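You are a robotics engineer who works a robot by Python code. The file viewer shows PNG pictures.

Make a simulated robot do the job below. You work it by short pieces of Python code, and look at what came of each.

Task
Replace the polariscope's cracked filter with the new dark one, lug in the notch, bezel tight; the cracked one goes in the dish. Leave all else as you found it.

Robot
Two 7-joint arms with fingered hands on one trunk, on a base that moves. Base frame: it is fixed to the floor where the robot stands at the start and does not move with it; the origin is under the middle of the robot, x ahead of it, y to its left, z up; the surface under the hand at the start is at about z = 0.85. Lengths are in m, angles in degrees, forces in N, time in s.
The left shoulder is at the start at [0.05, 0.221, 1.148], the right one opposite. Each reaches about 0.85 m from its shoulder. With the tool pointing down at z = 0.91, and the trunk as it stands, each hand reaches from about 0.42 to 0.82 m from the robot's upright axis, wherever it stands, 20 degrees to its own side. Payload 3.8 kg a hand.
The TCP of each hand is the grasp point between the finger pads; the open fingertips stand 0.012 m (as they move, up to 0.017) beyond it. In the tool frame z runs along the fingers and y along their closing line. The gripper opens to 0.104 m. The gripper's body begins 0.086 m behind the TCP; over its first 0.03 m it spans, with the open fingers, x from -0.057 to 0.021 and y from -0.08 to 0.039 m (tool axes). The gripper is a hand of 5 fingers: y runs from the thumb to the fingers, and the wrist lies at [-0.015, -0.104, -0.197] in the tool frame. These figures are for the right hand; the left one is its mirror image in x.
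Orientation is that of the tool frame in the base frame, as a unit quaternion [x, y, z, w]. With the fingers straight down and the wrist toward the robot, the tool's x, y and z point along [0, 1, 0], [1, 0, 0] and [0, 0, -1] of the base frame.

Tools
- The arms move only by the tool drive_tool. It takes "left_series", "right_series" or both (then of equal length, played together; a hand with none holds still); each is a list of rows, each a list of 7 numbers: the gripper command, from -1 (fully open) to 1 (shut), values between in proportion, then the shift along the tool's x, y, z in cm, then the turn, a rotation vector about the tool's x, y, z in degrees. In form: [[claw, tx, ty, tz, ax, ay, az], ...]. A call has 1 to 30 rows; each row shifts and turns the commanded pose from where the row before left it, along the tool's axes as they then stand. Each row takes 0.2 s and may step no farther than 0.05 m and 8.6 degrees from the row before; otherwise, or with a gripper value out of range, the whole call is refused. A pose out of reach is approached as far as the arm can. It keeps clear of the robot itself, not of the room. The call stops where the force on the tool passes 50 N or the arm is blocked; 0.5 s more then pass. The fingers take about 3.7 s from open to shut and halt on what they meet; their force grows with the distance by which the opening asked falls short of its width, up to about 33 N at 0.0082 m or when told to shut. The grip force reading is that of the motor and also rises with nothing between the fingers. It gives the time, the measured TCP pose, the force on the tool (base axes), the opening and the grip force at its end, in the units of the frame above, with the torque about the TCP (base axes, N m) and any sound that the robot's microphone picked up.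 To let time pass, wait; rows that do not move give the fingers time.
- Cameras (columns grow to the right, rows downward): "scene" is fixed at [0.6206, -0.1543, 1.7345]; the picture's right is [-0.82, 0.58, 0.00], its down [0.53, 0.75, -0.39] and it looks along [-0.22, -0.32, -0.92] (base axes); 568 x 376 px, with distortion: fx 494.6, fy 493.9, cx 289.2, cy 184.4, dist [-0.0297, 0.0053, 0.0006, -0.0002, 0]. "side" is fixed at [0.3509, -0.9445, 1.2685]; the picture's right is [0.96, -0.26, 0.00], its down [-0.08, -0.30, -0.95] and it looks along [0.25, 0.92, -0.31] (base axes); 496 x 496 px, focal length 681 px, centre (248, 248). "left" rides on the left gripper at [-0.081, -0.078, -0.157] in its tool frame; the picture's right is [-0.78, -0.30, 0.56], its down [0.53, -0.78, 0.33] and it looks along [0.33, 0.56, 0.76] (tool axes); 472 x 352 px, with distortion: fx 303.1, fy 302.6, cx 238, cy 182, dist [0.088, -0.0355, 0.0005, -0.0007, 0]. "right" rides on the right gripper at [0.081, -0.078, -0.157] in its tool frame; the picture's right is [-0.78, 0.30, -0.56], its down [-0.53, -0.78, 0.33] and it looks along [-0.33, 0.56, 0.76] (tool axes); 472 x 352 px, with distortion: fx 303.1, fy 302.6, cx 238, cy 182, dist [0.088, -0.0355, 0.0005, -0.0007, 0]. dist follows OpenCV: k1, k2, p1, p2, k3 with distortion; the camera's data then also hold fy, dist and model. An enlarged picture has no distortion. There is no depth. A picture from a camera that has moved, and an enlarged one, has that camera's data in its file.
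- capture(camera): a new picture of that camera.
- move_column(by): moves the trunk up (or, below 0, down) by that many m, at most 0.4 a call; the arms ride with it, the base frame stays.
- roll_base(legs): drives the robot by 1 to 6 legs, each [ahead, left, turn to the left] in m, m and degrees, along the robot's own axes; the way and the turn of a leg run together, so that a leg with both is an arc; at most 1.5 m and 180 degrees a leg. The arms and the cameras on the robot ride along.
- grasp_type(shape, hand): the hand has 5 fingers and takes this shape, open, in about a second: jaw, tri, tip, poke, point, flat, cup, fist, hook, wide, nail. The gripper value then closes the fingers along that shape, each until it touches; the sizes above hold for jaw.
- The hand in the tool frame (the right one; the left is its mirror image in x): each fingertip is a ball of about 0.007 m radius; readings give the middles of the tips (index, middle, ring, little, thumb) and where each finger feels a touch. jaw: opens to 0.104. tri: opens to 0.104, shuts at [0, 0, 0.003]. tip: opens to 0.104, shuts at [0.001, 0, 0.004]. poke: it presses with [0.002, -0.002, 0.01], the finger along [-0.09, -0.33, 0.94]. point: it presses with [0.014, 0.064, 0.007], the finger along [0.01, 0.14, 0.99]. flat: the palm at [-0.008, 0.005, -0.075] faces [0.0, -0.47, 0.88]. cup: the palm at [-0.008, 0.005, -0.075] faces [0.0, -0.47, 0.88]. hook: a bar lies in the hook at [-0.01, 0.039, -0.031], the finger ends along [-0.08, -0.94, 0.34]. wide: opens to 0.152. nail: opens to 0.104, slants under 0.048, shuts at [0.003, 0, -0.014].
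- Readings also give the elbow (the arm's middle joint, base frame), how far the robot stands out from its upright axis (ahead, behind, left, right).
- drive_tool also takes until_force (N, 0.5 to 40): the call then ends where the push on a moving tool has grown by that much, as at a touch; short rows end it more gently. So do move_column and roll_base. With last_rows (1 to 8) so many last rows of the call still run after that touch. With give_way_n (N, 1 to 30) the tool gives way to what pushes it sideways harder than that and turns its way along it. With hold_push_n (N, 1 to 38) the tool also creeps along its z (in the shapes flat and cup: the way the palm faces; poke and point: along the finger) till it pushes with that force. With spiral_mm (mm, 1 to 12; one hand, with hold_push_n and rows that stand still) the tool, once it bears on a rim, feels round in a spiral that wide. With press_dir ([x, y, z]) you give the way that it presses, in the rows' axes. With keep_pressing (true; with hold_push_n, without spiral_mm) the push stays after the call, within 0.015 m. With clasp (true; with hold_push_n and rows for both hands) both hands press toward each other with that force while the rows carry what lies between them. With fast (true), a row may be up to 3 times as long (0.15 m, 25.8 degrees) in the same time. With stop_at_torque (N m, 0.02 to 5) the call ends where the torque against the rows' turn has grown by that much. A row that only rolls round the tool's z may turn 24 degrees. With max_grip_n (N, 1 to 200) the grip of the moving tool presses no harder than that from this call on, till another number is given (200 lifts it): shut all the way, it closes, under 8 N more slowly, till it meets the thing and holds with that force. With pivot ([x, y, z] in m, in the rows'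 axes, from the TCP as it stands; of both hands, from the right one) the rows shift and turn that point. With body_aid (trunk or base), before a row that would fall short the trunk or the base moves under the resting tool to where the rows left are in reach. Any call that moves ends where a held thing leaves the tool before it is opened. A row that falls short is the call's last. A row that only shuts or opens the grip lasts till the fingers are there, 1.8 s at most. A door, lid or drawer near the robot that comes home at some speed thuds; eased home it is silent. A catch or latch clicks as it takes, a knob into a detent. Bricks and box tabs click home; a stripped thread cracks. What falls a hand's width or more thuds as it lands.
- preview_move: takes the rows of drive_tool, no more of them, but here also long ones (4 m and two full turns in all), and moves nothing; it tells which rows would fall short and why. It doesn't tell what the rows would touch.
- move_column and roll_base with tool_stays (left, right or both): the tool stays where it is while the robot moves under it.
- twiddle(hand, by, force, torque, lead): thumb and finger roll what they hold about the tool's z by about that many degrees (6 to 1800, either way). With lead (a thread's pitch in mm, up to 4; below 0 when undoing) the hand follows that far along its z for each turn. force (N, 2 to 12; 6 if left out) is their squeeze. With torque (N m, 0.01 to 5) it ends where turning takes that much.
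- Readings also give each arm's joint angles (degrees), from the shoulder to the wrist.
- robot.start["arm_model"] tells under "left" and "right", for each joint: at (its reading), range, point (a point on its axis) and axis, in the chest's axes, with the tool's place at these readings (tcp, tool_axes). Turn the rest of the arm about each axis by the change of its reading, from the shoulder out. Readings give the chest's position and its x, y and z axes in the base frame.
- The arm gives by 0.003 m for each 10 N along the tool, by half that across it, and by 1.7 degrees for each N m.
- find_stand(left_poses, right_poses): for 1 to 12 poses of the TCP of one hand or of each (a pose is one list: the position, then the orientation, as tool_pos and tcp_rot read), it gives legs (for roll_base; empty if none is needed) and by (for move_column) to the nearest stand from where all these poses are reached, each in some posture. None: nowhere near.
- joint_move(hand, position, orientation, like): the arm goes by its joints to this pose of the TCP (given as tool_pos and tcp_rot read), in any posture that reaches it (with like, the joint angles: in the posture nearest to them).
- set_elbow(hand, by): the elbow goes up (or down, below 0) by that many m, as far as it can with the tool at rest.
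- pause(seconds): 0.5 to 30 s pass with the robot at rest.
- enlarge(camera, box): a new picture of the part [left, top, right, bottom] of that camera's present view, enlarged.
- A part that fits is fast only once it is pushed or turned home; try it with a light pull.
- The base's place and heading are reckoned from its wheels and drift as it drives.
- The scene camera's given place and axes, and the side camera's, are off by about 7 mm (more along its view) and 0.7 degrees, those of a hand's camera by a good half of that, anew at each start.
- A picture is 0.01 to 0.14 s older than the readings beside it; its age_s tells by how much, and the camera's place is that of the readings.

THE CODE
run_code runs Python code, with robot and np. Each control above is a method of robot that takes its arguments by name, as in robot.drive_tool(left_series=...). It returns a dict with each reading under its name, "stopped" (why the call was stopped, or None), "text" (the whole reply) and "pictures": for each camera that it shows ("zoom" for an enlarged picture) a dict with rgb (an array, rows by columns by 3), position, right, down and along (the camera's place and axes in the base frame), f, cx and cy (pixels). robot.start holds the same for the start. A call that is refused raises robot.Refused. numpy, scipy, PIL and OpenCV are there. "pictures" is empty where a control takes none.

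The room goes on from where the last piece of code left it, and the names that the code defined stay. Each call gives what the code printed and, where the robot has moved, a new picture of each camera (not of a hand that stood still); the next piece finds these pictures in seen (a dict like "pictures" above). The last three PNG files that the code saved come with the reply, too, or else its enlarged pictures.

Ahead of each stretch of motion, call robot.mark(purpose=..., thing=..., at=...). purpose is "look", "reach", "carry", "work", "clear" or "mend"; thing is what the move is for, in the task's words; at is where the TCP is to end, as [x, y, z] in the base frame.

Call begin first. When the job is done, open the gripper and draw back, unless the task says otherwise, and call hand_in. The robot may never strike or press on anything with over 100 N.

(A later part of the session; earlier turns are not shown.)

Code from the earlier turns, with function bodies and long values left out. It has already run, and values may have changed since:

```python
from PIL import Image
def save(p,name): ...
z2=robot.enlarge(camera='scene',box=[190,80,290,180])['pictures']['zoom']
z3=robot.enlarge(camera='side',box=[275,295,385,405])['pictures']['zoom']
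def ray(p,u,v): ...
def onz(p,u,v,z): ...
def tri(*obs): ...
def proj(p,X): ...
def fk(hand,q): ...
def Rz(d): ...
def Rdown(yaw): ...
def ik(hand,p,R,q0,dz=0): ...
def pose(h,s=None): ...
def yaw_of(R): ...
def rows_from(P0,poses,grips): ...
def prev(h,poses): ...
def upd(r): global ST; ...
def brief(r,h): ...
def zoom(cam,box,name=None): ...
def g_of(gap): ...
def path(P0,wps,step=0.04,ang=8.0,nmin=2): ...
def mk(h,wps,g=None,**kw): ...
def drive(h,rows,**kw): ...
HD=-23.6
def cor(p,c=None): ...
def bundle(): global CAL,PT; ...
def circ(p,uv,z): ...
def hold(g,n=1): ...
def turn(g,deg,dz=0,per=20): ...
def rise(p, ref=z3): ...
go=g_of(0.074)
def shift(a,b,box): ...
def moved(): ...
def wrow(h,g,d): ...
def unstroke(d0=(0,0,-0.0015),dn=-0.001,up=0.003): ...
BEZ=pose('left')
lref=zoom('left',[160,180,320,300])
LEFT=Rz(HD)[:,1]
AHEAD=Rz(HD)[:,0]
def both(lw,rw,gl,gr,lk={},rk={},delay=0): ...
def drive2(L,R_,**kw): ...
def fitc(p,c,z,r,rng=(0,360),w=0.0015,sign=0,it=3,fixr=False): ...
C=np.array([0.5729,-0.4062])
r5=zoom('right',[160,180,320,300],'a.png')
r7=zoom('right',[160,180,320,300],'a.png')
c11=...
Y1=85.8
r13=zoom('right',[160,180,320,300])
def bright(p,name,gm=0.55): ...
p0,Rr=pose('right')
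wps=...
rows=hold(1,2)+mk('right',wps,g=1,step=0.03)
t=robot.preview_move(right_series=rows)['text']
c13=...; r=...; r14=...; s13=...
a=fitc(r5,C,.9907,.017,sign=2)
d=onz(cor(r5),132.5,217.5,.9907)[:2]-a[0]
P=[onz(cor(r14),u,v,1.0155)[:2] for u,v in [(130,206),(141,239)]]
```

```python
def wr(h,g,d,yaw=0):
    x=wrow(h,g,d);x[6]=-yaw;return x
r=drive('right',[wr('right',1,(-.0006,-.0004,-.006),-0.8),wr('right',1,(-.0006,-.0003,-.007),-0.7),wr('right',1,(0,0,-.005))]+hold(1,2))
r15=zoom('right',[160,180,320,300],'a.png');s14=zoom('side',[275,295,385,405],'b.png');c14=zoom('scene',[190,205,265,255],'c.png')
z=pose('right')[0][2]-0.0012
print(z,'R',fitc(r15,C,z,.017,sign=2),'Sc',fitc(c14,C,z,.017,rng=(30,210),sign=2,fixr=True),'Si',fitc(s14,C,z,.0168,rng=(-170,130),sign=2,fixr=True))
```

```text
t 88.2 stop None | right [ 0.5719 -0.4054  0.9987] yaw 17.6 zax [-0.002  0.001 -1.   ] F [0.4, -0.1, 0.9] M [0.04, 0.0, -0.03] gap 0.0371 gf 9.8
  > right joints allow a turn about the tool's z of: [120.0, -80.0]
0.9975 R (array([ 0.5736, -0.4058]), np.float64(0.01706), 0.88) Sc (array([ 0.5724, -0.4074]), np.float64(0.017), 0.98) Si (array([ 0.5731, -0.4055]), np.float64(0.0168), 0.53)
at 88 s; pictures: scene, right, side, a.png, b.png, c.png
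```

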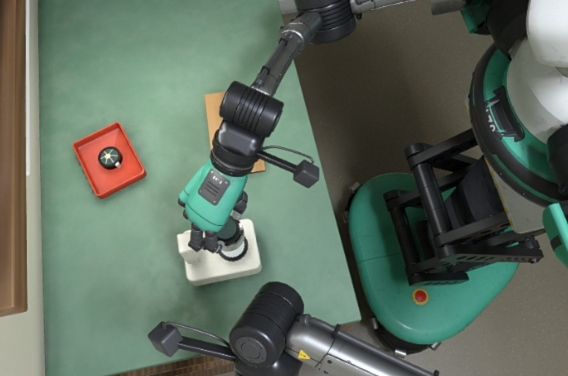

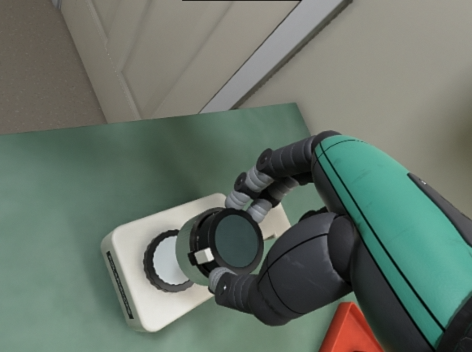

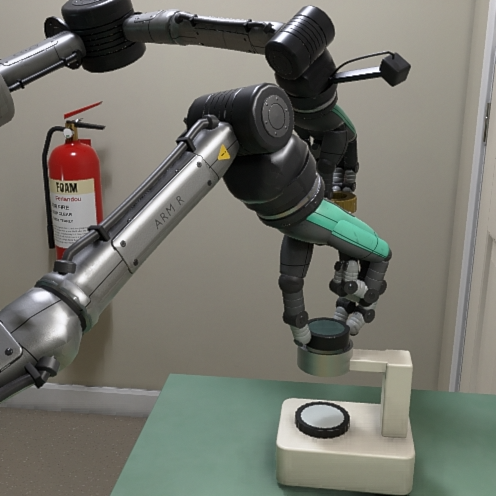

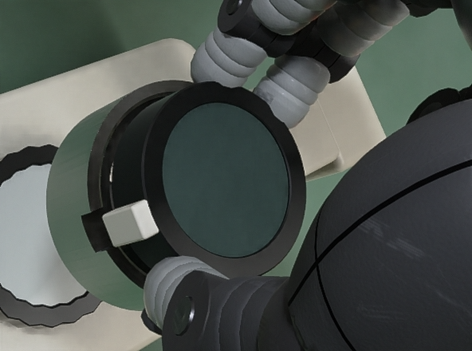

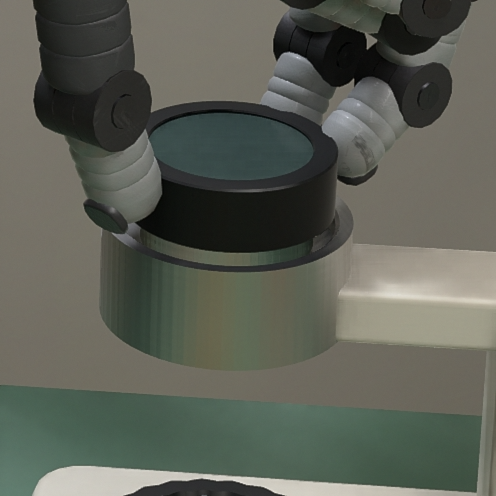

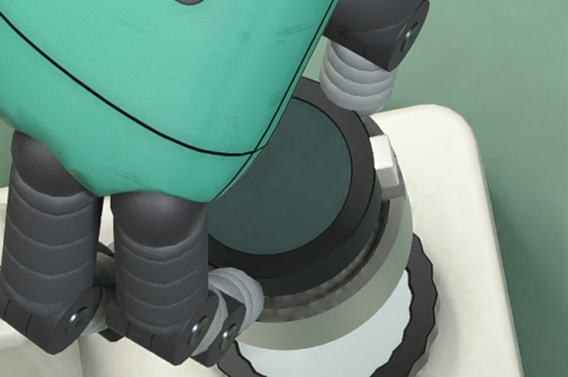

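```python
r=drive('right',[wr('right',1,(.0002,.0004,-.001))]+[wr('right',1,(0,0,-.001))]*9,until_force=3.0)
print(r.get('right_touch'))
r16=zoom('right',[160,180,320,300],'a.png');s15=zoom('side',[275,295,385,405],'b.png');c15=zoom('scene',[190,205,265,255],'c.png')
```

```text
t 90.6 stop stopped in row 9 (right hand): the force on the tool changed by as much as was asked; the commanded pose now lies on the row's line, as far along as the tool got | right [ 0.5721 -0.4059  0.9929] yaw 17.6 zax [-0.002  0.001 -1.   ] F [0.2, 0.4, 0.9] M [0.0, 0.0, 0.01] gap 0.0373 gf 10.2
  > right joints allow a turn about the tool's z of: [120.0, -80.0]
  > stopped in row 9 (right hand): the force on the tool changed by as much as was asked; the commanded pose now lies on the row's line, as far along as the tool got
[[0.0065, 0.0204, 0.0039], [-0.0077, 0.021, 0.0038], None, None, [0.0, -0.022, 0.0037]]
at 91 s; pictures: scene, right, side, a.png, b.png, c.png
```

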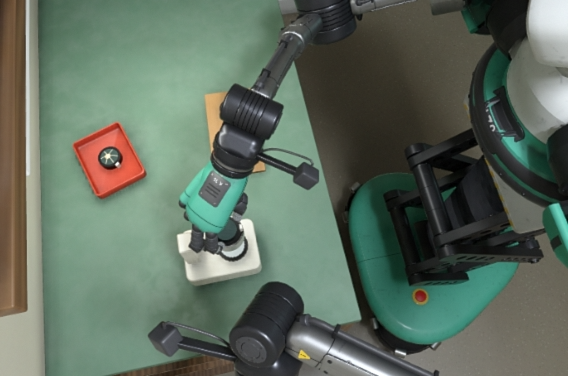

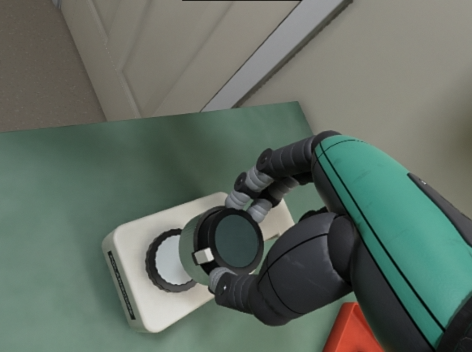

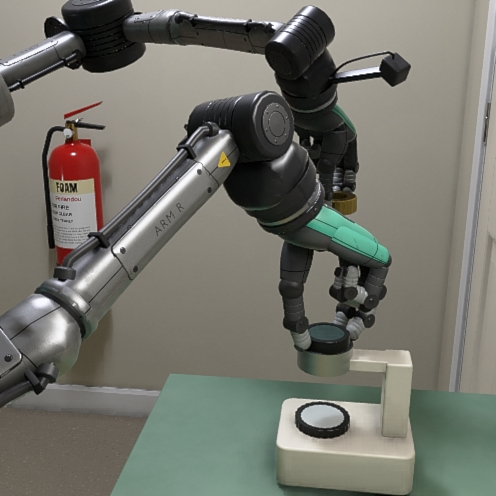

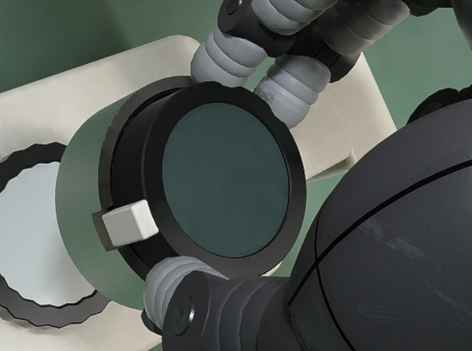

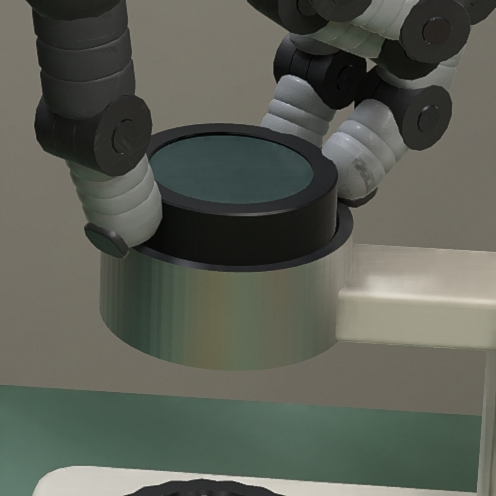

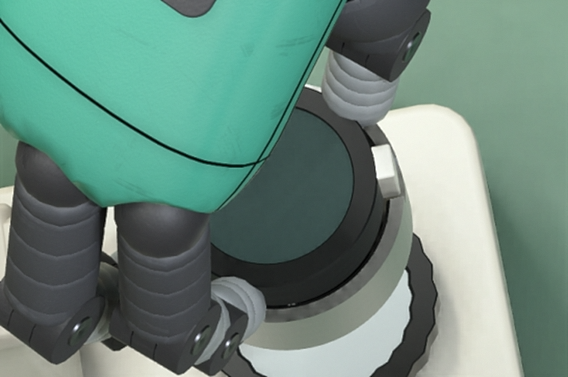

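```python
robot.mark(purpose='clear',thing='new dark filter',at=[float(C[0]),float(C[1]),0.993])
g=g_of(0.056)
r=drive('right',hold(g,1))
r17=zoom('right',[160,180,320,300],'a.png');s16=zoom('side',[275,295,385,405],'b.png');c16=zoom('scene',[190,205,265,255],'c.png')
z=.9907
print('R',fitc(r17,C,z,.017,sign=2),'Sc',fitc(c16,C,z,.017,rng=(30,210),sign=2,fixr=True),'Si',fitc(s16,C,z,.0168,rng=(-170,130),sign=2,fixr=True))
```

```text
t 92.3 stop None | right [ 0.5716 -0.4064  0.9928] yaw 17.6 zax [-0.002  0.001 -1.   ] F [-0.4, -1.1, -1.1] M [0.0, -0.01, 0.0] gap 0.0564 gf 0.1
  > right joints allow a turn about the tool's z of: [120.0, -80.0]
R (array([ 0.5717, -0.4056]), np.float64(0.01701), 0.88) Sc (array([ 0.5723, -0.4067]), np.float64(0.017), 0.98) Si (array([ 0.5722, -0.4067]), np.float64(0.0168), 0.5)
at 92 s; pictures: scene, right, side, a.png, b.png, c.png
```

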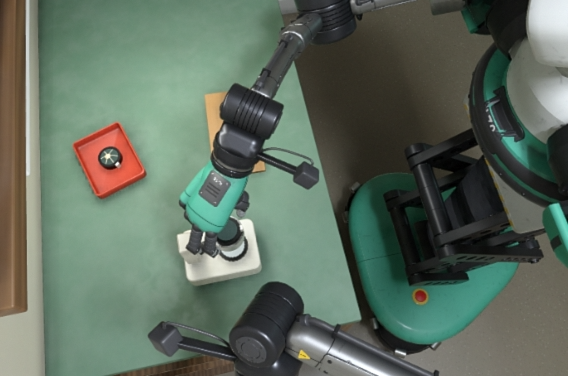

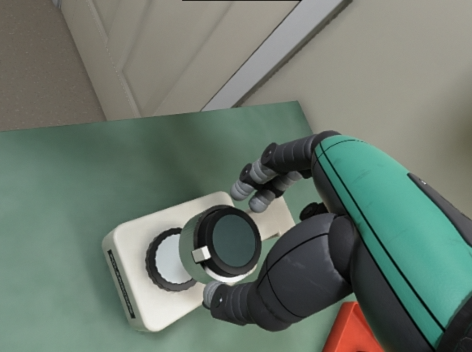

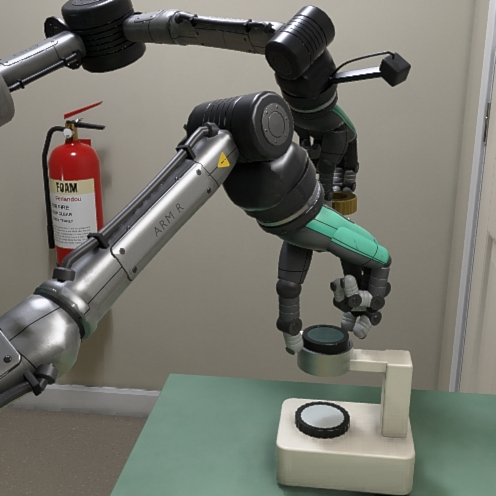

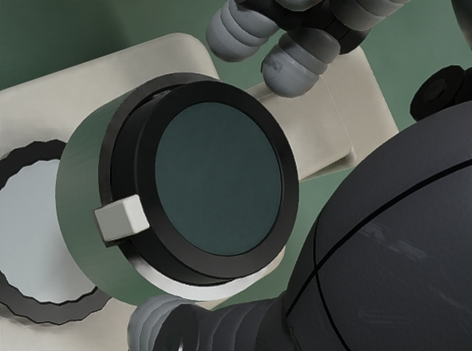

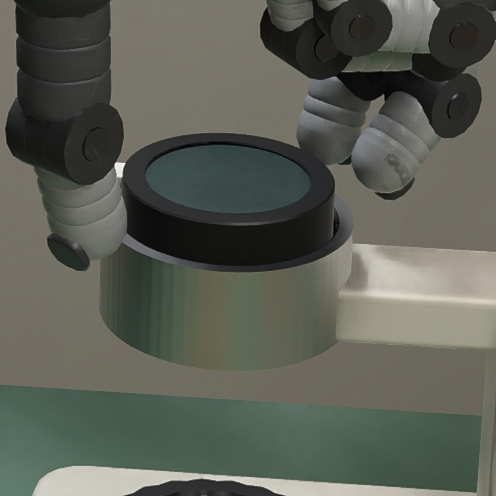

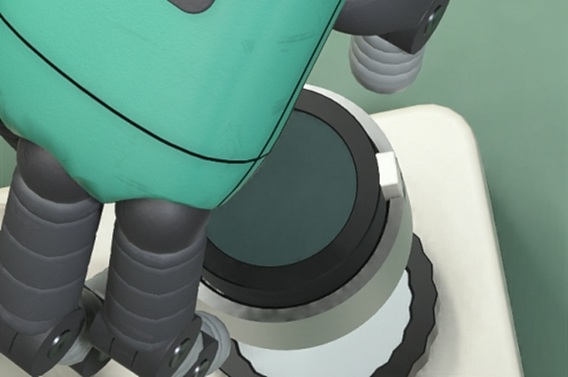

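```python
p0,Rr=pose('right')
rw=[(p0+[0,0,0.03],Rdown(17.6)),((0.51,-0.49,1.07),Rdown(8)),((0.32,-0.735,1.08),Rdown(HD))]
R_=mk('right',rw,g=g)
for x in R_[3:]: x[0]=-1
L=hold(1,4)+mk('left',[((0.585,-0.378,1.045),Rdown(51.4)),((0.5728,-0.4052,1.018),Rdown(51.4))],g=1,step=0.035)
n=max(len(L),len(R_))+1;L+=hold(1,n-len(L));R_+=hold(-1,n-len(R_))
t=robot.preview_move(left_series=L,right_series=R_)['text'];print(n,t)
if 'every row' in t:
    robot.mark(purpose='carry',thing='bezel',at=[0.5728,-0.4052,0.9915])
    r=drive2(L,R_);print(r['left_touch'])
    l13=zoom('left',[160,180,320,300],'a.png');s17=zoom('side',[270,270,390,390],'b.png');c17=zoom('scene',[190,205,265,255],'c.png')
```

```text
15 every row is in reach
left fingertips at the last pose, as now bent (base frame): [[0.599, -0.384, 1.014], [0.587, -0.374, 1.014], [0.55, -0.393, 1.084], [0.54, -0.386, 1.089], [0.551, -0.432, 1.015]]
right fingertips at the last pose, as now bent (base frame): [[0.355, -0.74, 1.075], [0.348, -0.756, 1.075], [0.303, -0.754, 1.135], [0.298, -0.764, 1.142], [0.286, -0.719, 1.076]]
t 95.8 stop None | left [ 0.5719 -0.4041  1.0177] yaw 51.4 zax [ 0.002 -0.005 -1.   ] F [0.2, -0.7, -0.6] M [-0.01, 0.0, 0.02] gap 0.0504 gf 18.3
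t 95.8 stop None | right [ 0.3187 -0.733   1.0806] yaw -23.7 zax [ 0.006  0.002 -1.   ] F [0.0, -0.2, 0.1] M [-0.01, 0.03, 0.0] gap 0.0968 gf 0.1
  > left joints allow a turn about the tool's z of: [220.0, -50.0]
  > right joints allow a turn about the tool's z of: [40.0, -120.0]
[[-0.0086, 0.0283, 0.0044], [0.0076, 0.028, 0.0041], None, None, [-0.0005, -0.0304, 0.0027]]
at 96 s; pictures: scene, right, left, side, a.png, b.png, c.png
```

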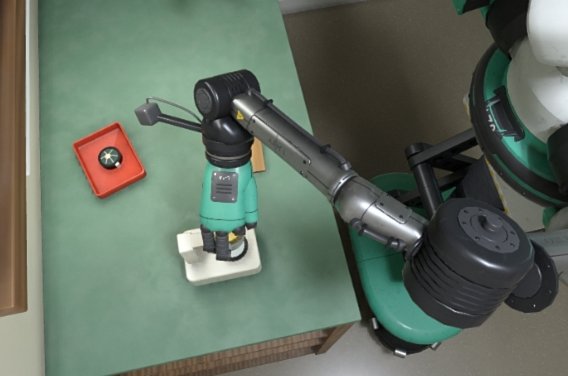

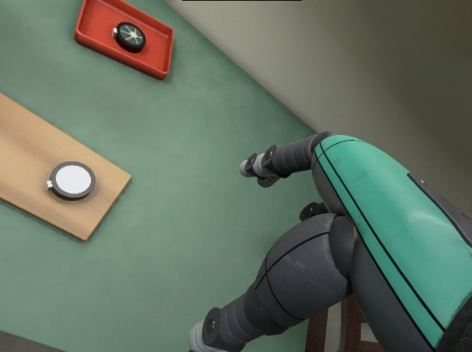

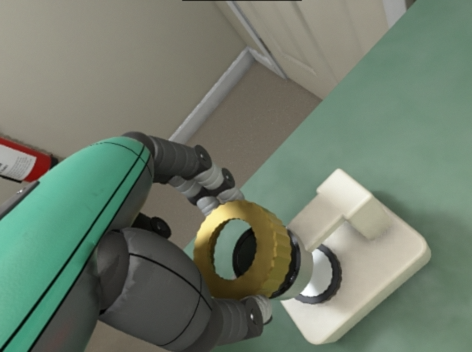

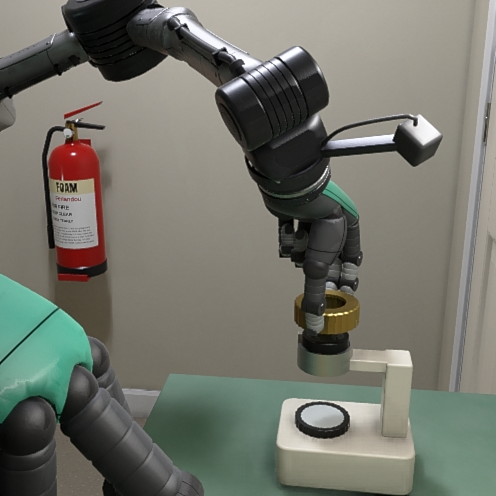

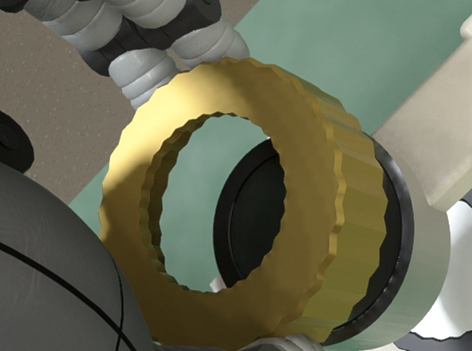

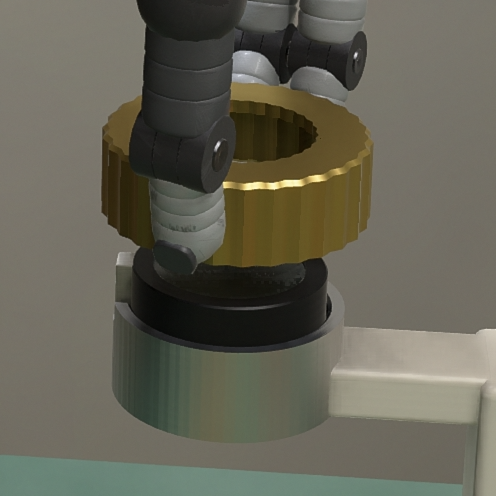

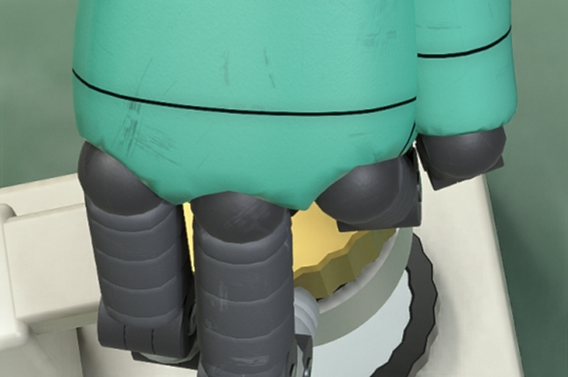

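```python
def lat(p,u,v,X):
    o,d=ray(cor(p),u,v);n=np.cross(d,[0,0,1]);n/=np.linalg.norm(n);return n[:2].round(2),round(float((o-X)@n*1000),2)
X=np.r_[C,0]
print('side: bezel now',lat(s17,237.5,143,X),'barrel',lat(s17,228.5,303,X),'bezel at start',lat(z3,230,168,X))
print('in hand',shift(lref,l13,(290,130,380,250)))
for p_,z in ((lref,0.9941+.0057),(l13,1.0177+.0057)):
    print(fitc(p_,C,z,.0175,rng=(-150,-10),w=.002))
print('filter/barrel from hand cam',fitc(l13,C,.9907,.022,rng=(80,150),w=.002,sign=1,fixr=True),fitc(l13,C,.9815,.0261,rng=(-150,-10),w=.002,sign=1,fixr=True))
print(BEZ[0],BEZ[1][:,2],pose('left')[1][:,2])
```

```text
side: bezel now (array([ 0.92, -0.38]), 0.17) barrel (array([ 0.92, -0.38]), -0.3) bezel at start (array([ 0.92, -0.38]), -0.07)
in hand [ 1.23 -1.37]
(array([ 0.573 , -0.4065]), np.float64(0.01772), 0.72)
(array([ 0.5718, -0.4054]), np.float64(0.01794), 0.75)
filter/barrel from hand cam (array([ 0.5714, -0.4064]), np.float64(0.022), 1.0) (array([ 0.5716, -0.406 ]), np.float64(0.0261), 0.91)
[ 0.5728 -0.4048  0.9941] [ 0.0025  0.0012 -1.    ] [ 0.0025 -0.0051 -1.    ]
at 96 s; pictures: none, as the robot has not moved
```

```python
r=drive('left',[wr('left',1,(-.0002,-.0003,-.004))]+[wr('left',1,(0,0,-d)) for d in (.004,.004,.003,.003,.002,.002,.002,.001,.001,.001,.001,.001,.001,.001)],until_force=4.0)
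s18=zoom('side',[275,295,385,405],'b.png');print('rise',rise(s18));l14=zoom('left',[160,180,320,300],'a.png')
```

```text
t 102.1 stop stopped in row 15 (left hand): the force on the tool changed by as much as was asked; the commanded pose now lies on the row's line, as far along as the tool got | left [ 0.5734 -0.4048  0.9919] yaw 51.4 zax [-0.    -0.006 -1.   ] F [-0.6, 0.7, -1.1] M [-0.06, 0.03, 0.0] gap 0.0506 gf 18.2
  > left joints allow a turn about the tool's z of: [230.0, -50.0]
  > stopped in row 15 (left hand): the force on the tool changed by as much as was asked; the commanded pose now lies on the row's line, as far along as the tool got
rise 3.183007257670145
at 103 s; pictures: scene, left, side, b.png, a.png
```

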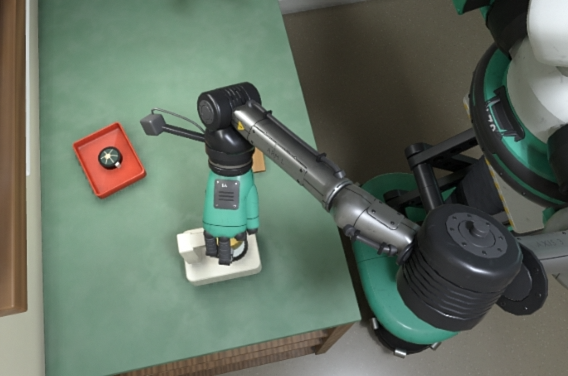

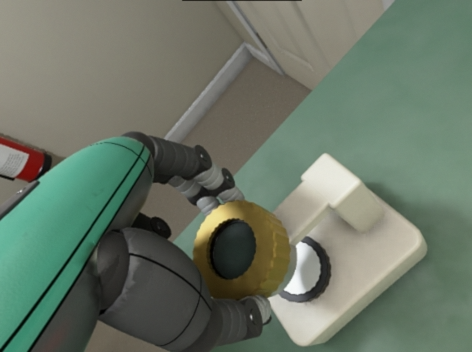

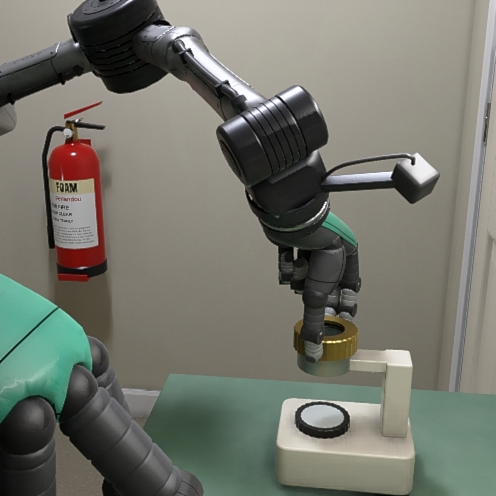

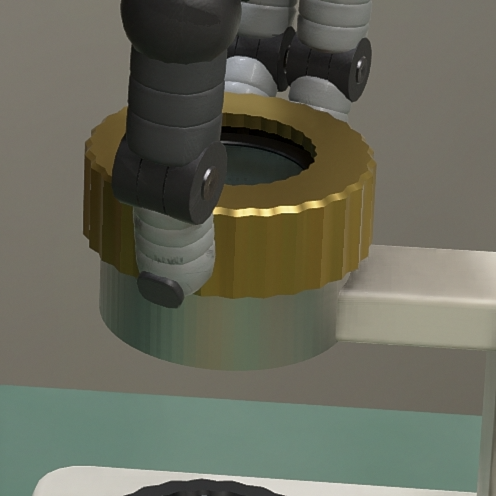

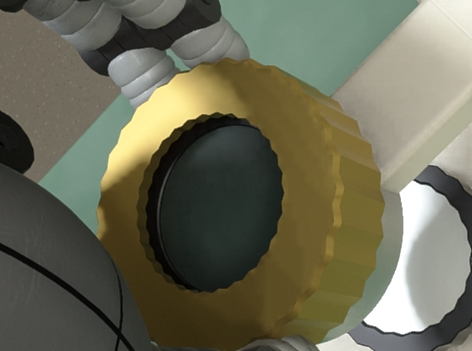

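```python
robot.mark(purpose='work',thing='bezel',at=[0.573,-0.405,0.988])
r=drive('left',[[1,0,0,0.15,0,0,0]]+turn(1,-180,-0.001,per=15),stop_at_torque=0.3)
s18=zoom('side',[275,295,385,405],'b.png');print('rise',rise(s18));l14=zoom('left',[160,180,320,300],'a.png');print(r['left_touch'])
```

```text
t 105.9 stop None | left [ 0.5717 -0.405   0.9915] yaw -128.4 zax [ 0.006 -0.006 -1.   ] F [1.3, -1.5, 3.3] M [0.0, 0.0, 0.03] gap 0.0504 gf 17.9
  > left joints allow a turn about the tool's z of: [50.0, -230.0]
rise 2.7929781513236254
[[-0.0082, 0.0288, 0.0041], [0.008, 0.0287, 0.0044], None, None, [0.0008, -0.0296, 0.0026]]
at 106 s; pictures: scene, left, side, b.png, a.png
```

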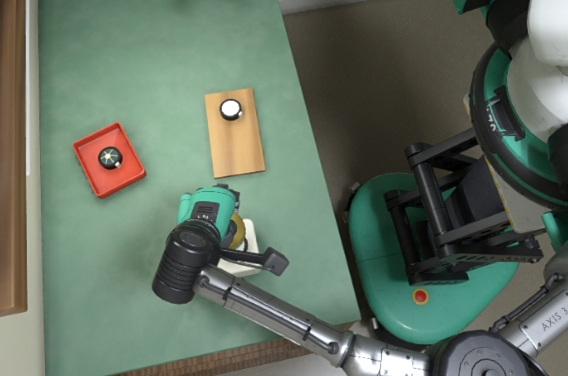

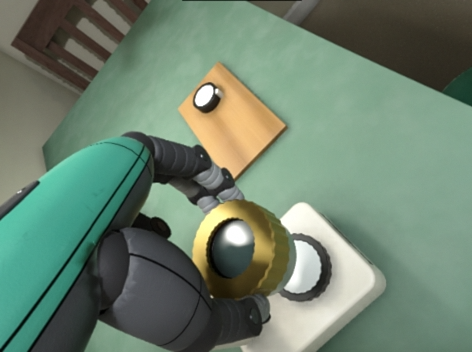

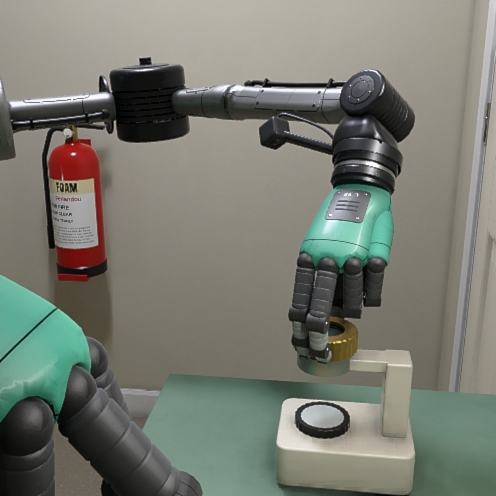

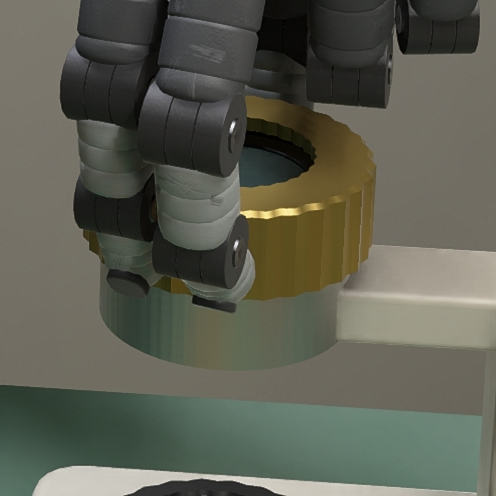

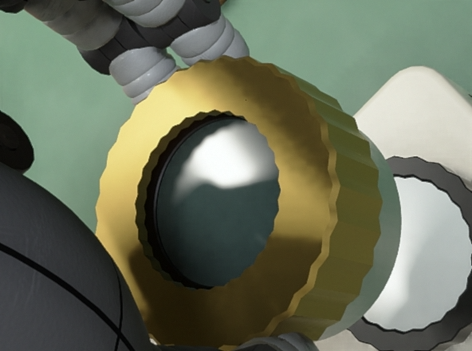

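```python
def onstroke(up=0.0007,dn=-0.0012,d0=(0,0,0),deg=180,grip=18,tq=0.3):
    r=drive('left',[wrow('left',go,d0)]+turn(go,deg,up,per=22.5)+hold(1),max_grip_n=grip)
    if r['stopped']: return r,None
    r=drive('left',turn(1,-deg,dn,per=18),stop_at_torque=tq)
    print(r['left_touch'],r['left_joint angles'])
    s=zoom('side',[275,295,385,405],'b.png');x=rise(s);print('rise mm',x);return r,x
r,x=onstroke(d0=(0.0003,-0.0003,0))
```

```text
t 113.8 stop None | left [ 0.5741 -0.4027  0.9884] yaw 51.6 zax [ 0.002 -0.001 -1.   ] F [0.9, 2.2, -0.7] M [0.01, -0.03, 0.05] gap 0.0496 gf 18.5
  > left joints allow a turn about the tool's z of: [230.0, -50.0]
t 116.4 stop None | left [ 0.5724 -0.4066  0.9883] yaw -128.4 zax [ 0.002 -0.005 -1.   ] F [-1.4, -3.8, 0.0] M [-0.08, 0.0, 0.0] gap 0.0488 gf 17.9
  > left joints allow a turn about the tool's z of: [50.0, -230.0]
[[-0.0077, 0.0266, 0.0041], [0.0086, 0.0267, 0.0048], None, None, [-0.0013, -0.0312, 0.0024]] [103.3, 29.2, -92.9, 66.7, 129.3, -77.8, -71.1]
rise mm 2.267902095447386
at 117 s; pictures: scene, side, b.png
```

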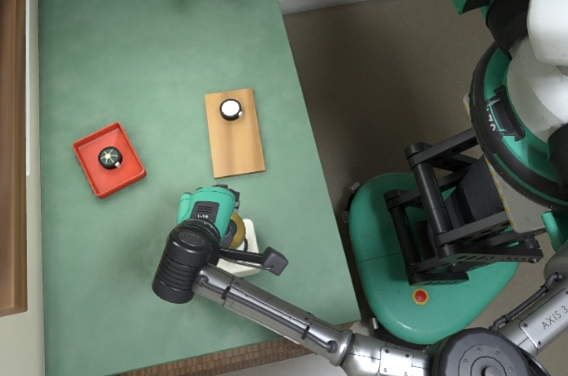

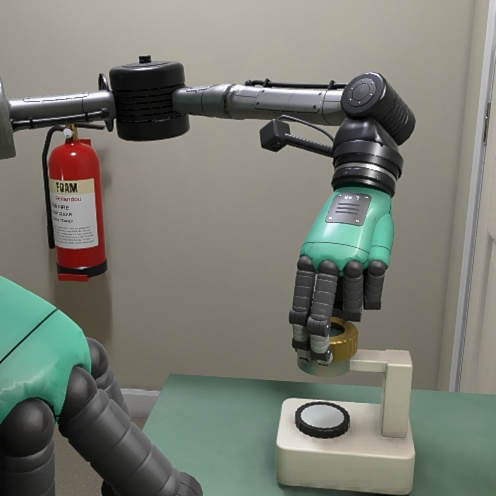

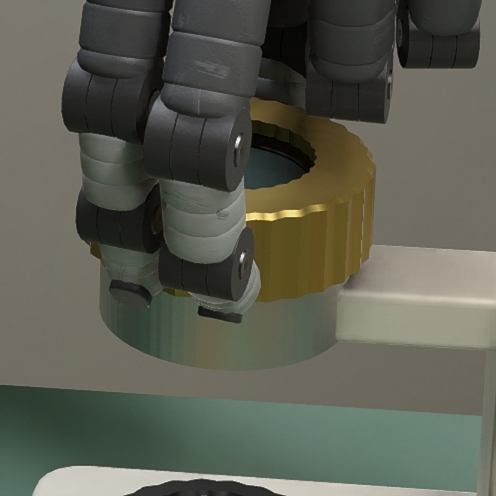

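```python
for i in range(3):
    x0=x
    r,x=onstroke(up=0.0013,dn=-0.0012,d0=(-0.0002,-0.001,0) if i==0 else (0,0,0))
    if r['stopped'] or x0-x<0.3 or np.linalg.norm(r['left_contact_force'][:2])>6: break
moved()
```

```text
t 122.7 stop None | left [ 0.5728 -0.4059  0.9892] yaw 51.5 zax [ 0.003  0.001 -1.   ] F [-0.3, 0.5, 0.0] M [0.01, -0.01, -0.01] gap 0.0505 gf 17.9
  > left joints allow a turn about the tool's z of: [230.0, -50.0]
t 125.3 stop None | left [ 0.5719 -0.4064  0.9868] yaw -128.4 zax [-0.    -0.006 -1.   ] F [-0.8, 0.9, 0.4] M [0.06, -0.08, 0.02] gap 0.0499 gf 18.3
  > left joints allow a turn about the tool's z of: [50.0, -230.0]
[[-0.0084, 0.0279, 0.004], [0.0081, 0.0285, 0.0044], None, None, [-0.0015, -0.03, 0.003]] [103.0, 29.2, -92.2, 66.4, 129.0, -78.2, -71.0]
rise mm 1.9124450152979537
t 130.8 stop None | left [ 0.5725 -0.4056  0.9909] yaw 51.5 zax [ 0.001 -0.003 -1.   ] F [-0.4, 0.3, 0.9] M [0.03, -0.02, 0.0] gap 0.0501 gf 17.8
  > left joints allow a turn about the tool's z of: [230.0, -50.0]
t 133.4 stop None | left [ 0.5726 -0.4068  0.9901] yaw -128.5 zax [-0.002 -0.006 -1.   ] F [-0.2, -0.7, 0.0] M [0.02, -0.04, 0.01] gap 0.0493 gf 17.9
  > left joints allow a turn about the tool's z of: [50.0, -230.0]
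[[-0.0076, 0.0274, 0.0044], [0.008, 0.0278, 0.0036], None, None, [-0.0024, -0.0303, 0.0034]] [102.2, 29.1, -90.6, 66.3, 127.7, -79.1, -70.6]
rise mm 1.3345306490710724
t 138.8 stop None | left [ 0.5736 -0.4065  0.9897] yaw 51.4 zax [-0.002 -0.006 -1.   ] F [-0.3, 1.3, 0.2] M [0.0, 0.02, 0.02] gap 0.0508 gf 18.1
  > left joints allow a turn about the tool's z of: [230.0, -50.0]
t 141.3 stop None | left [ 0.5734 -0.4082  0.9893] yaw -128.5 zax [ 0.007 -0.011 -1.   ] F [-5.3, 1.8, 0.5] M [0.05, -0.04, 0.05] gap 0.0495 gf 17.9
  > left joints allow a turn about the tool's z of: [50.0, -230.0]
[[-0.0081, 0.0282, 0.0039], [0.0065, 0.0275, 0.0042], None, None, [-0.0017, -0.0298, 0.0025]] [102.8, 29.4, -91.3, 66.8, 128.0, -78.4, -70.7]
rise mm 0.8602096128262684
instrument shift mm [ 0.14 -0.09] [-0.06  0.11] [ 0.03 -0.08]
at 142 s; pictures: scene, side, b.png, c.png
```

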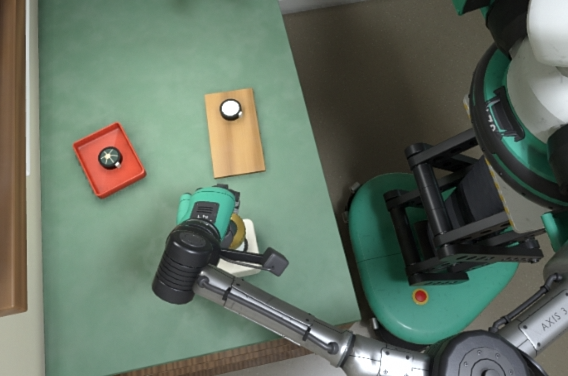

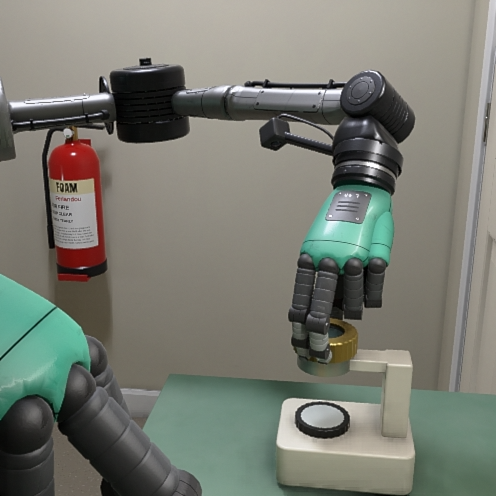

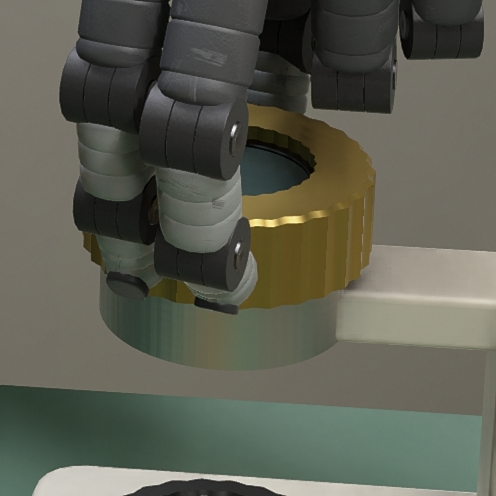

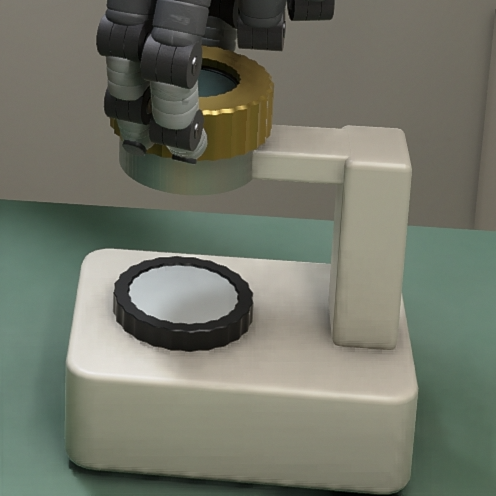

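```python
def onstroke(up=0.0007,dn=-0.0012,d0=(0,0,0),deg=180,grip=18,tq=0.3,zax=None,per=18,push=0):
    r0=wrow('left',go,d0)
    if zax is not None: r0[4:7]=list(map(float,np.degrees(pose('left')[1].T@np.cross(zax,[0,0,-1]))))
    r=drive('left',[r0]+turn(go,deg,up,per=22.5)+hold(1),max_grip_n=grip)
    if r['stopped']: return r,None
    rows=[list(x) for x in turn(1,-deg,dn,per=per)]
    for x in rows[:4]: x[3]+=push*100/4
    r=drive('left',rows,stop_at_torque=tq)
    print(r['left_touch'],r['left_joint angles'])
    s=zoom('side',[275,295,385,405],'b.png');x=rise(s);print('rise mm',x);return r,x
r,x=onstroke(up=0.0005,dn=-0.0012,d0=(-0.0008,0.001,0),zax=(0.002,-0.008,-1));moved()
```

```text
t 147.7 stop None | left [ 0.5726 -0.4047  0.9905] yaw 51.2 zax [-0.004  0.006 -1.   ] F [1.2, 1.2, 0.1] M [-0.02, 0.06, 0.02] gap 0.051 gf 18.1
  > left joints allow a turn about the tool's z of: [230.0, -50.0]
t 150.7 stop None | left [ 0.5731 -0.4055  0.991 ] yaw -128.9 zax [-0.006  0.006 -1.   ] F [0.6, -3.1, 0.7] M [-0.02, -0.02, -0.01] gap 0.0506 gf 17.5
  > left joints allow a turn about the tool's z of: [50.0, -230.0]
[[-0.0081, 0.0285, 0.0045], [0.0086, 0.0278, 0.0036], None, None, [0.001, -0.0305, 0.0028]] [104.3, 28.5, -93.8, 65.7, 130.1, -78.8, -71.3]
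rise mm 0.25247129323904227
instrument shift mm [ 0.14 -0.09] [-0.04  0.12] [ 0.02 -0.08]
at 151 s; pictures: scene, side, b.png, c.png
```

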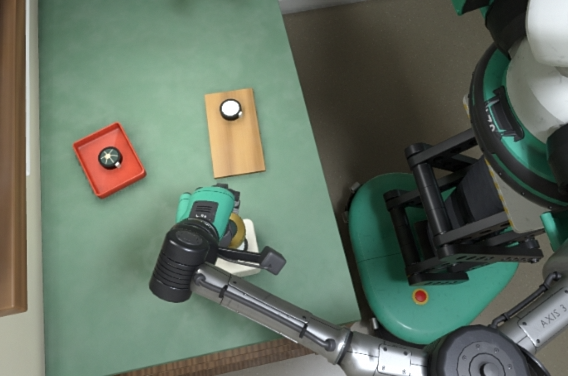

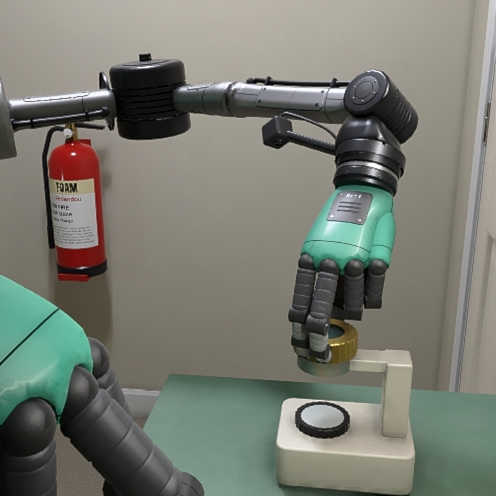

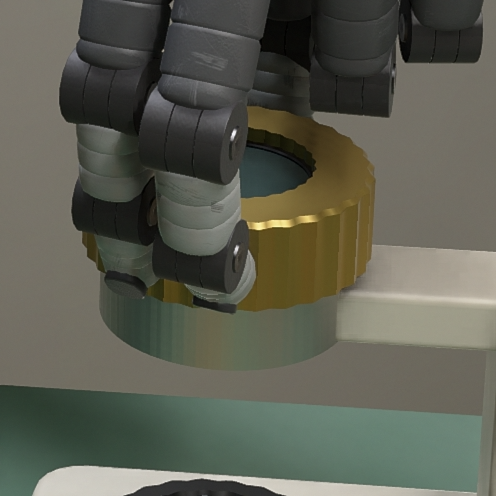

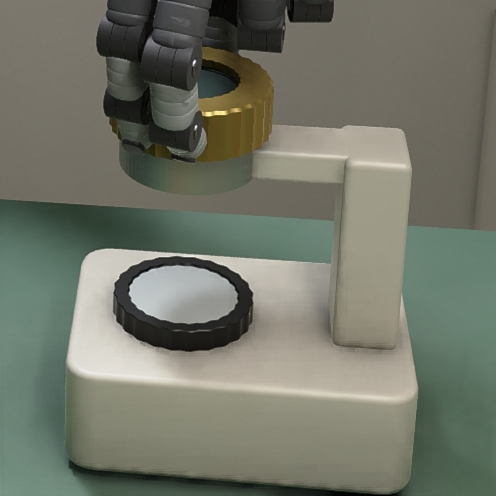

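```python
r,x=onstroke(up=-0.0018,dn=-0.0005,d0=(0,-0.0005,0),zax=(-0.004,0.005,-1),deg=157,grip=26,tq=0.25,per=6,push=0.002);moved()
l15=zoom('left',[160,180,320,300],'a.png')
```

```text
t 156.9 stop None | left [ 0.5728 -0.4054  0.9876] yaw 28.2 zax [ 0.006  0.006 -1.   ] F [0.5, 0.1, -0.2] M [-0.02, 0.03, -0.05] gap 0.0476 gf 25.8
  > left joints allow a turn about the tool's z of: [200.0, -80.0]
t 160.7 stop stopped in row 12 (left hand): the torque grew by the amount asked; the commanded pose is now the measured one | left [ 0.5732 -0.4058  0.9873] yaw -33.0 zax [ 0.01   0.003 -1.   ] F [-0.2, 0.6, 0.1] M [0.0, -0.02, 0.3] gap 0.0464 gf 25.8
  > left joints allow a turn about the tool's z of: [140.0, -140.0]
  > stopped in row 12 (left hand): the torque grew by the amount asked; the commanded pose is now the measured one
[[-0.0071, 0.0289, 0.004], [0.0093, 0.0275, 0.0043], None, None, [-0.0005, -0.0309, 0.0031]] [127.0, 34.6, -117.9, 105.4, 74.5, -55.7, 68.3]
rise mm 0.05420051209437058
instrument shift mm [-0.59 -0.15] [-0.02  0.  ] [-0.09 -0.11]
at 161 s; pictures: scene, left, side, b.png, c.png, a.png
```

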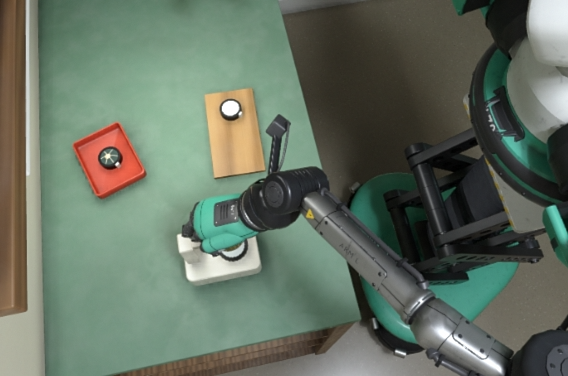

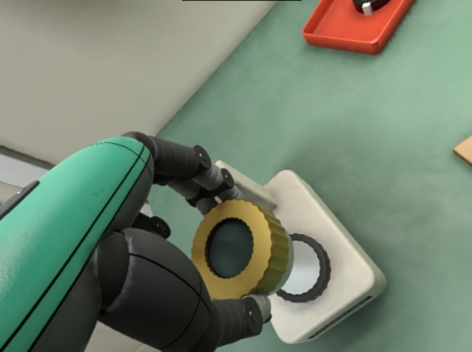

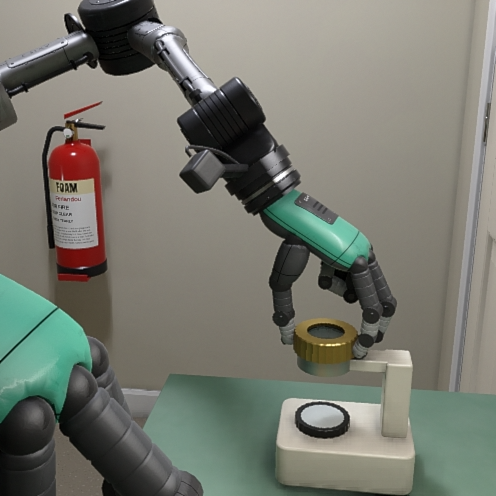

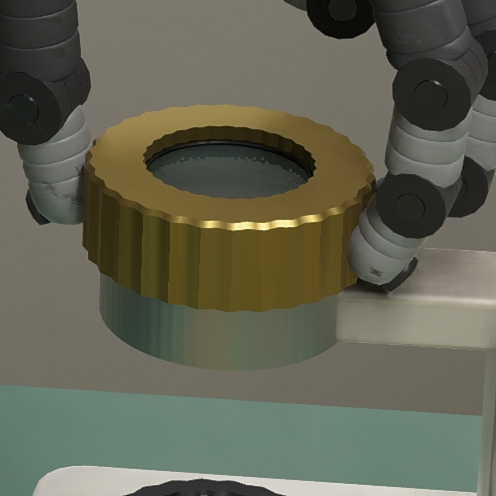

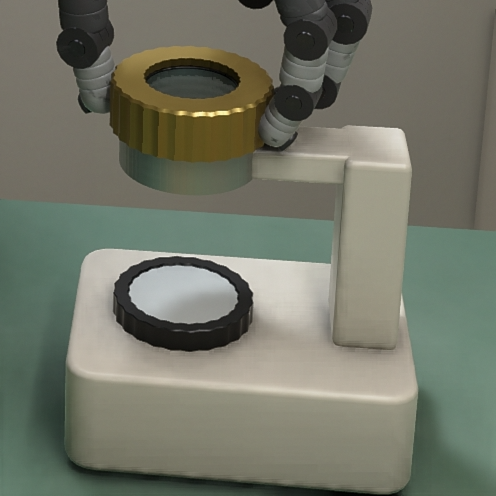

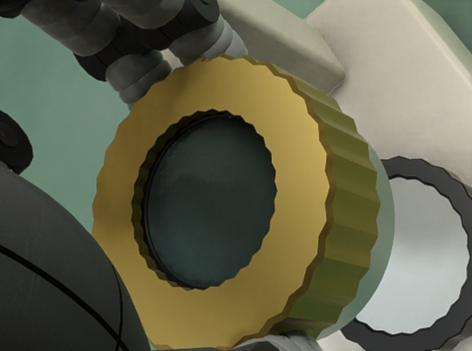

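```python
sA=zoom('side',[275,295,385,405])
r=drive('left',[[1,0,0,0.1,0,0,1],[1,0,0,0.1,0,0,1.5]]+[[1,0,0,0,0,0,1.5]]*5,stop_at_torque=0.15)
print(r['left_touch'])
sB=zoom('side',[275,295,385,405],'b.png');print('rise',rise(sB));moved()
print('knurl shift mm',shift(sA,sB,(150,205,320,235)),'vs start',shift(z3,sB,(150,205,320,235)),'barrel vs start',shift(z3,sB,(95,320,300,380)))
```

```text
t 164.6 stop stopped in row 3 (left hand): the torque grew by the amount asked; the commanded pose is now the measured one | left [ 0.5729 -0.4049  0.9863] yaw -33.7 zax [ 0.01   0.003 -1.   ] F [0.4, 0.2, 0.6] M [0.0, 0.02, 0.47] gap 0.0462 gf 25.9
  > left joints allow a turn about the tool's z of: [140.0, -140.0]
  > stopped in row 3 (left hand): the torque grew by the amount asked; the commanded pose is now the measured one
[[-0.0069, 0.0278, 0.0038], [0.0083, 0.0284, 0.0036], None, None, [0.0004, -0.0302, 0.0029]]
rise 0.08733009305510052
instrument shift mm [-0.93 -0.35] [-0.27  0.34] [-0.15 -0.12]
knurl shift mm [-0.3   0.01] vs start [ 0.91 -0.  ] barrel vs start [-0.06 -0.12]
at 165 s; pictures: scene, side, b.png, c.png
```

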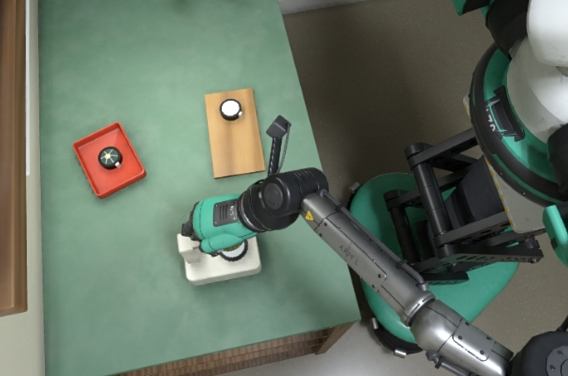

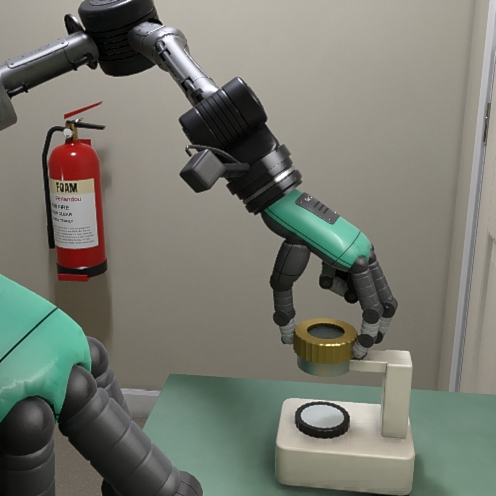

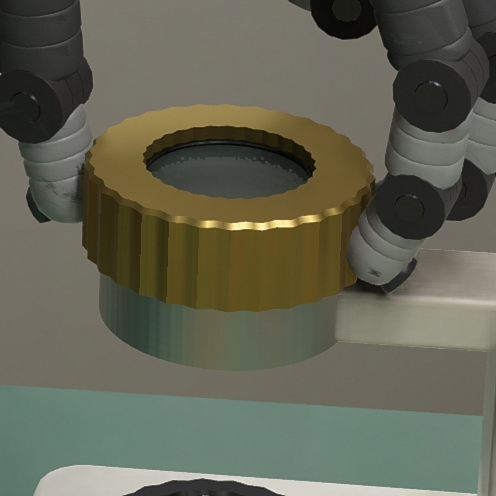

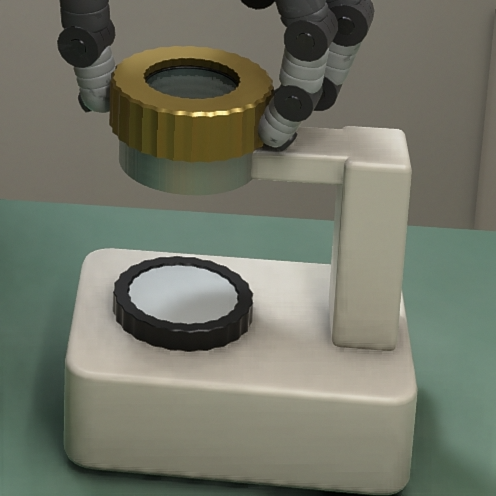

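```python
p0,Rl=pose('left');end=np.array([0.036,-0.242,1.09])+0.44*AHEAD+0.2*LEFT
rows=mk('left',[(p0+[0,0,0.04],Rl),(end,Rdown(HD-10))],g=g_of(0.078),step=0.035)
for x in rows[2:]: x[0]=-1
rows=hold(g_of(0.076),1)+rows
t=robot.preview_move(left_series=rows)['text'];print(t)
if 'every row' in t:
    robot.mark(purpose='clear',thing='bezel',at=list(map(float,end)))
    r=drive('left',rows)
    sC=zoom('side',[275,295,385,405],'a.png');print('rise',rise(sC));moved()
    zoom('scene',[170,195,280,295],'b.png');cz=zoom('scene',[60,70,290,220],'c.png')
    print('knurl',shift(sB,sC,(150,205,320,235)),'white filter',shift(z2,zoom('scene',[190,80,290,180]),(190,55,310,170)))
```

```text
every row is in reach
left fingertips at the last pose, as now bent (base frame): [[0.543, -0.261, 1.086], [0.553, -0.246, 1.086], [0.533, -0.213, 1.155], [0.539, -0.202, 1.161], [0.493, -0.216, 1.087]]
t 170.7 stop None | left [ 0.5219 -0.2352  1.0903] yaw -34.5 zax [-0.001 -0.003 -1.   ] F [0.0, 0.5, -0.3] M [0.01, -0.04, 0.03] gap 0.1038 gf 0.1
  > left joints allow a turn about the tool's z of: [200.0, -150.0]
rise 0.09018056981143563
instrument shift mm [-0.32 -0.34] [-0.34  0.36] [-0.13 -0.21]
knurl [-0.03 -0.13] white filter [-0.04 -0.01]
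at 172 s; pictures: scene, left, side, a.png, b.png, c.png
```

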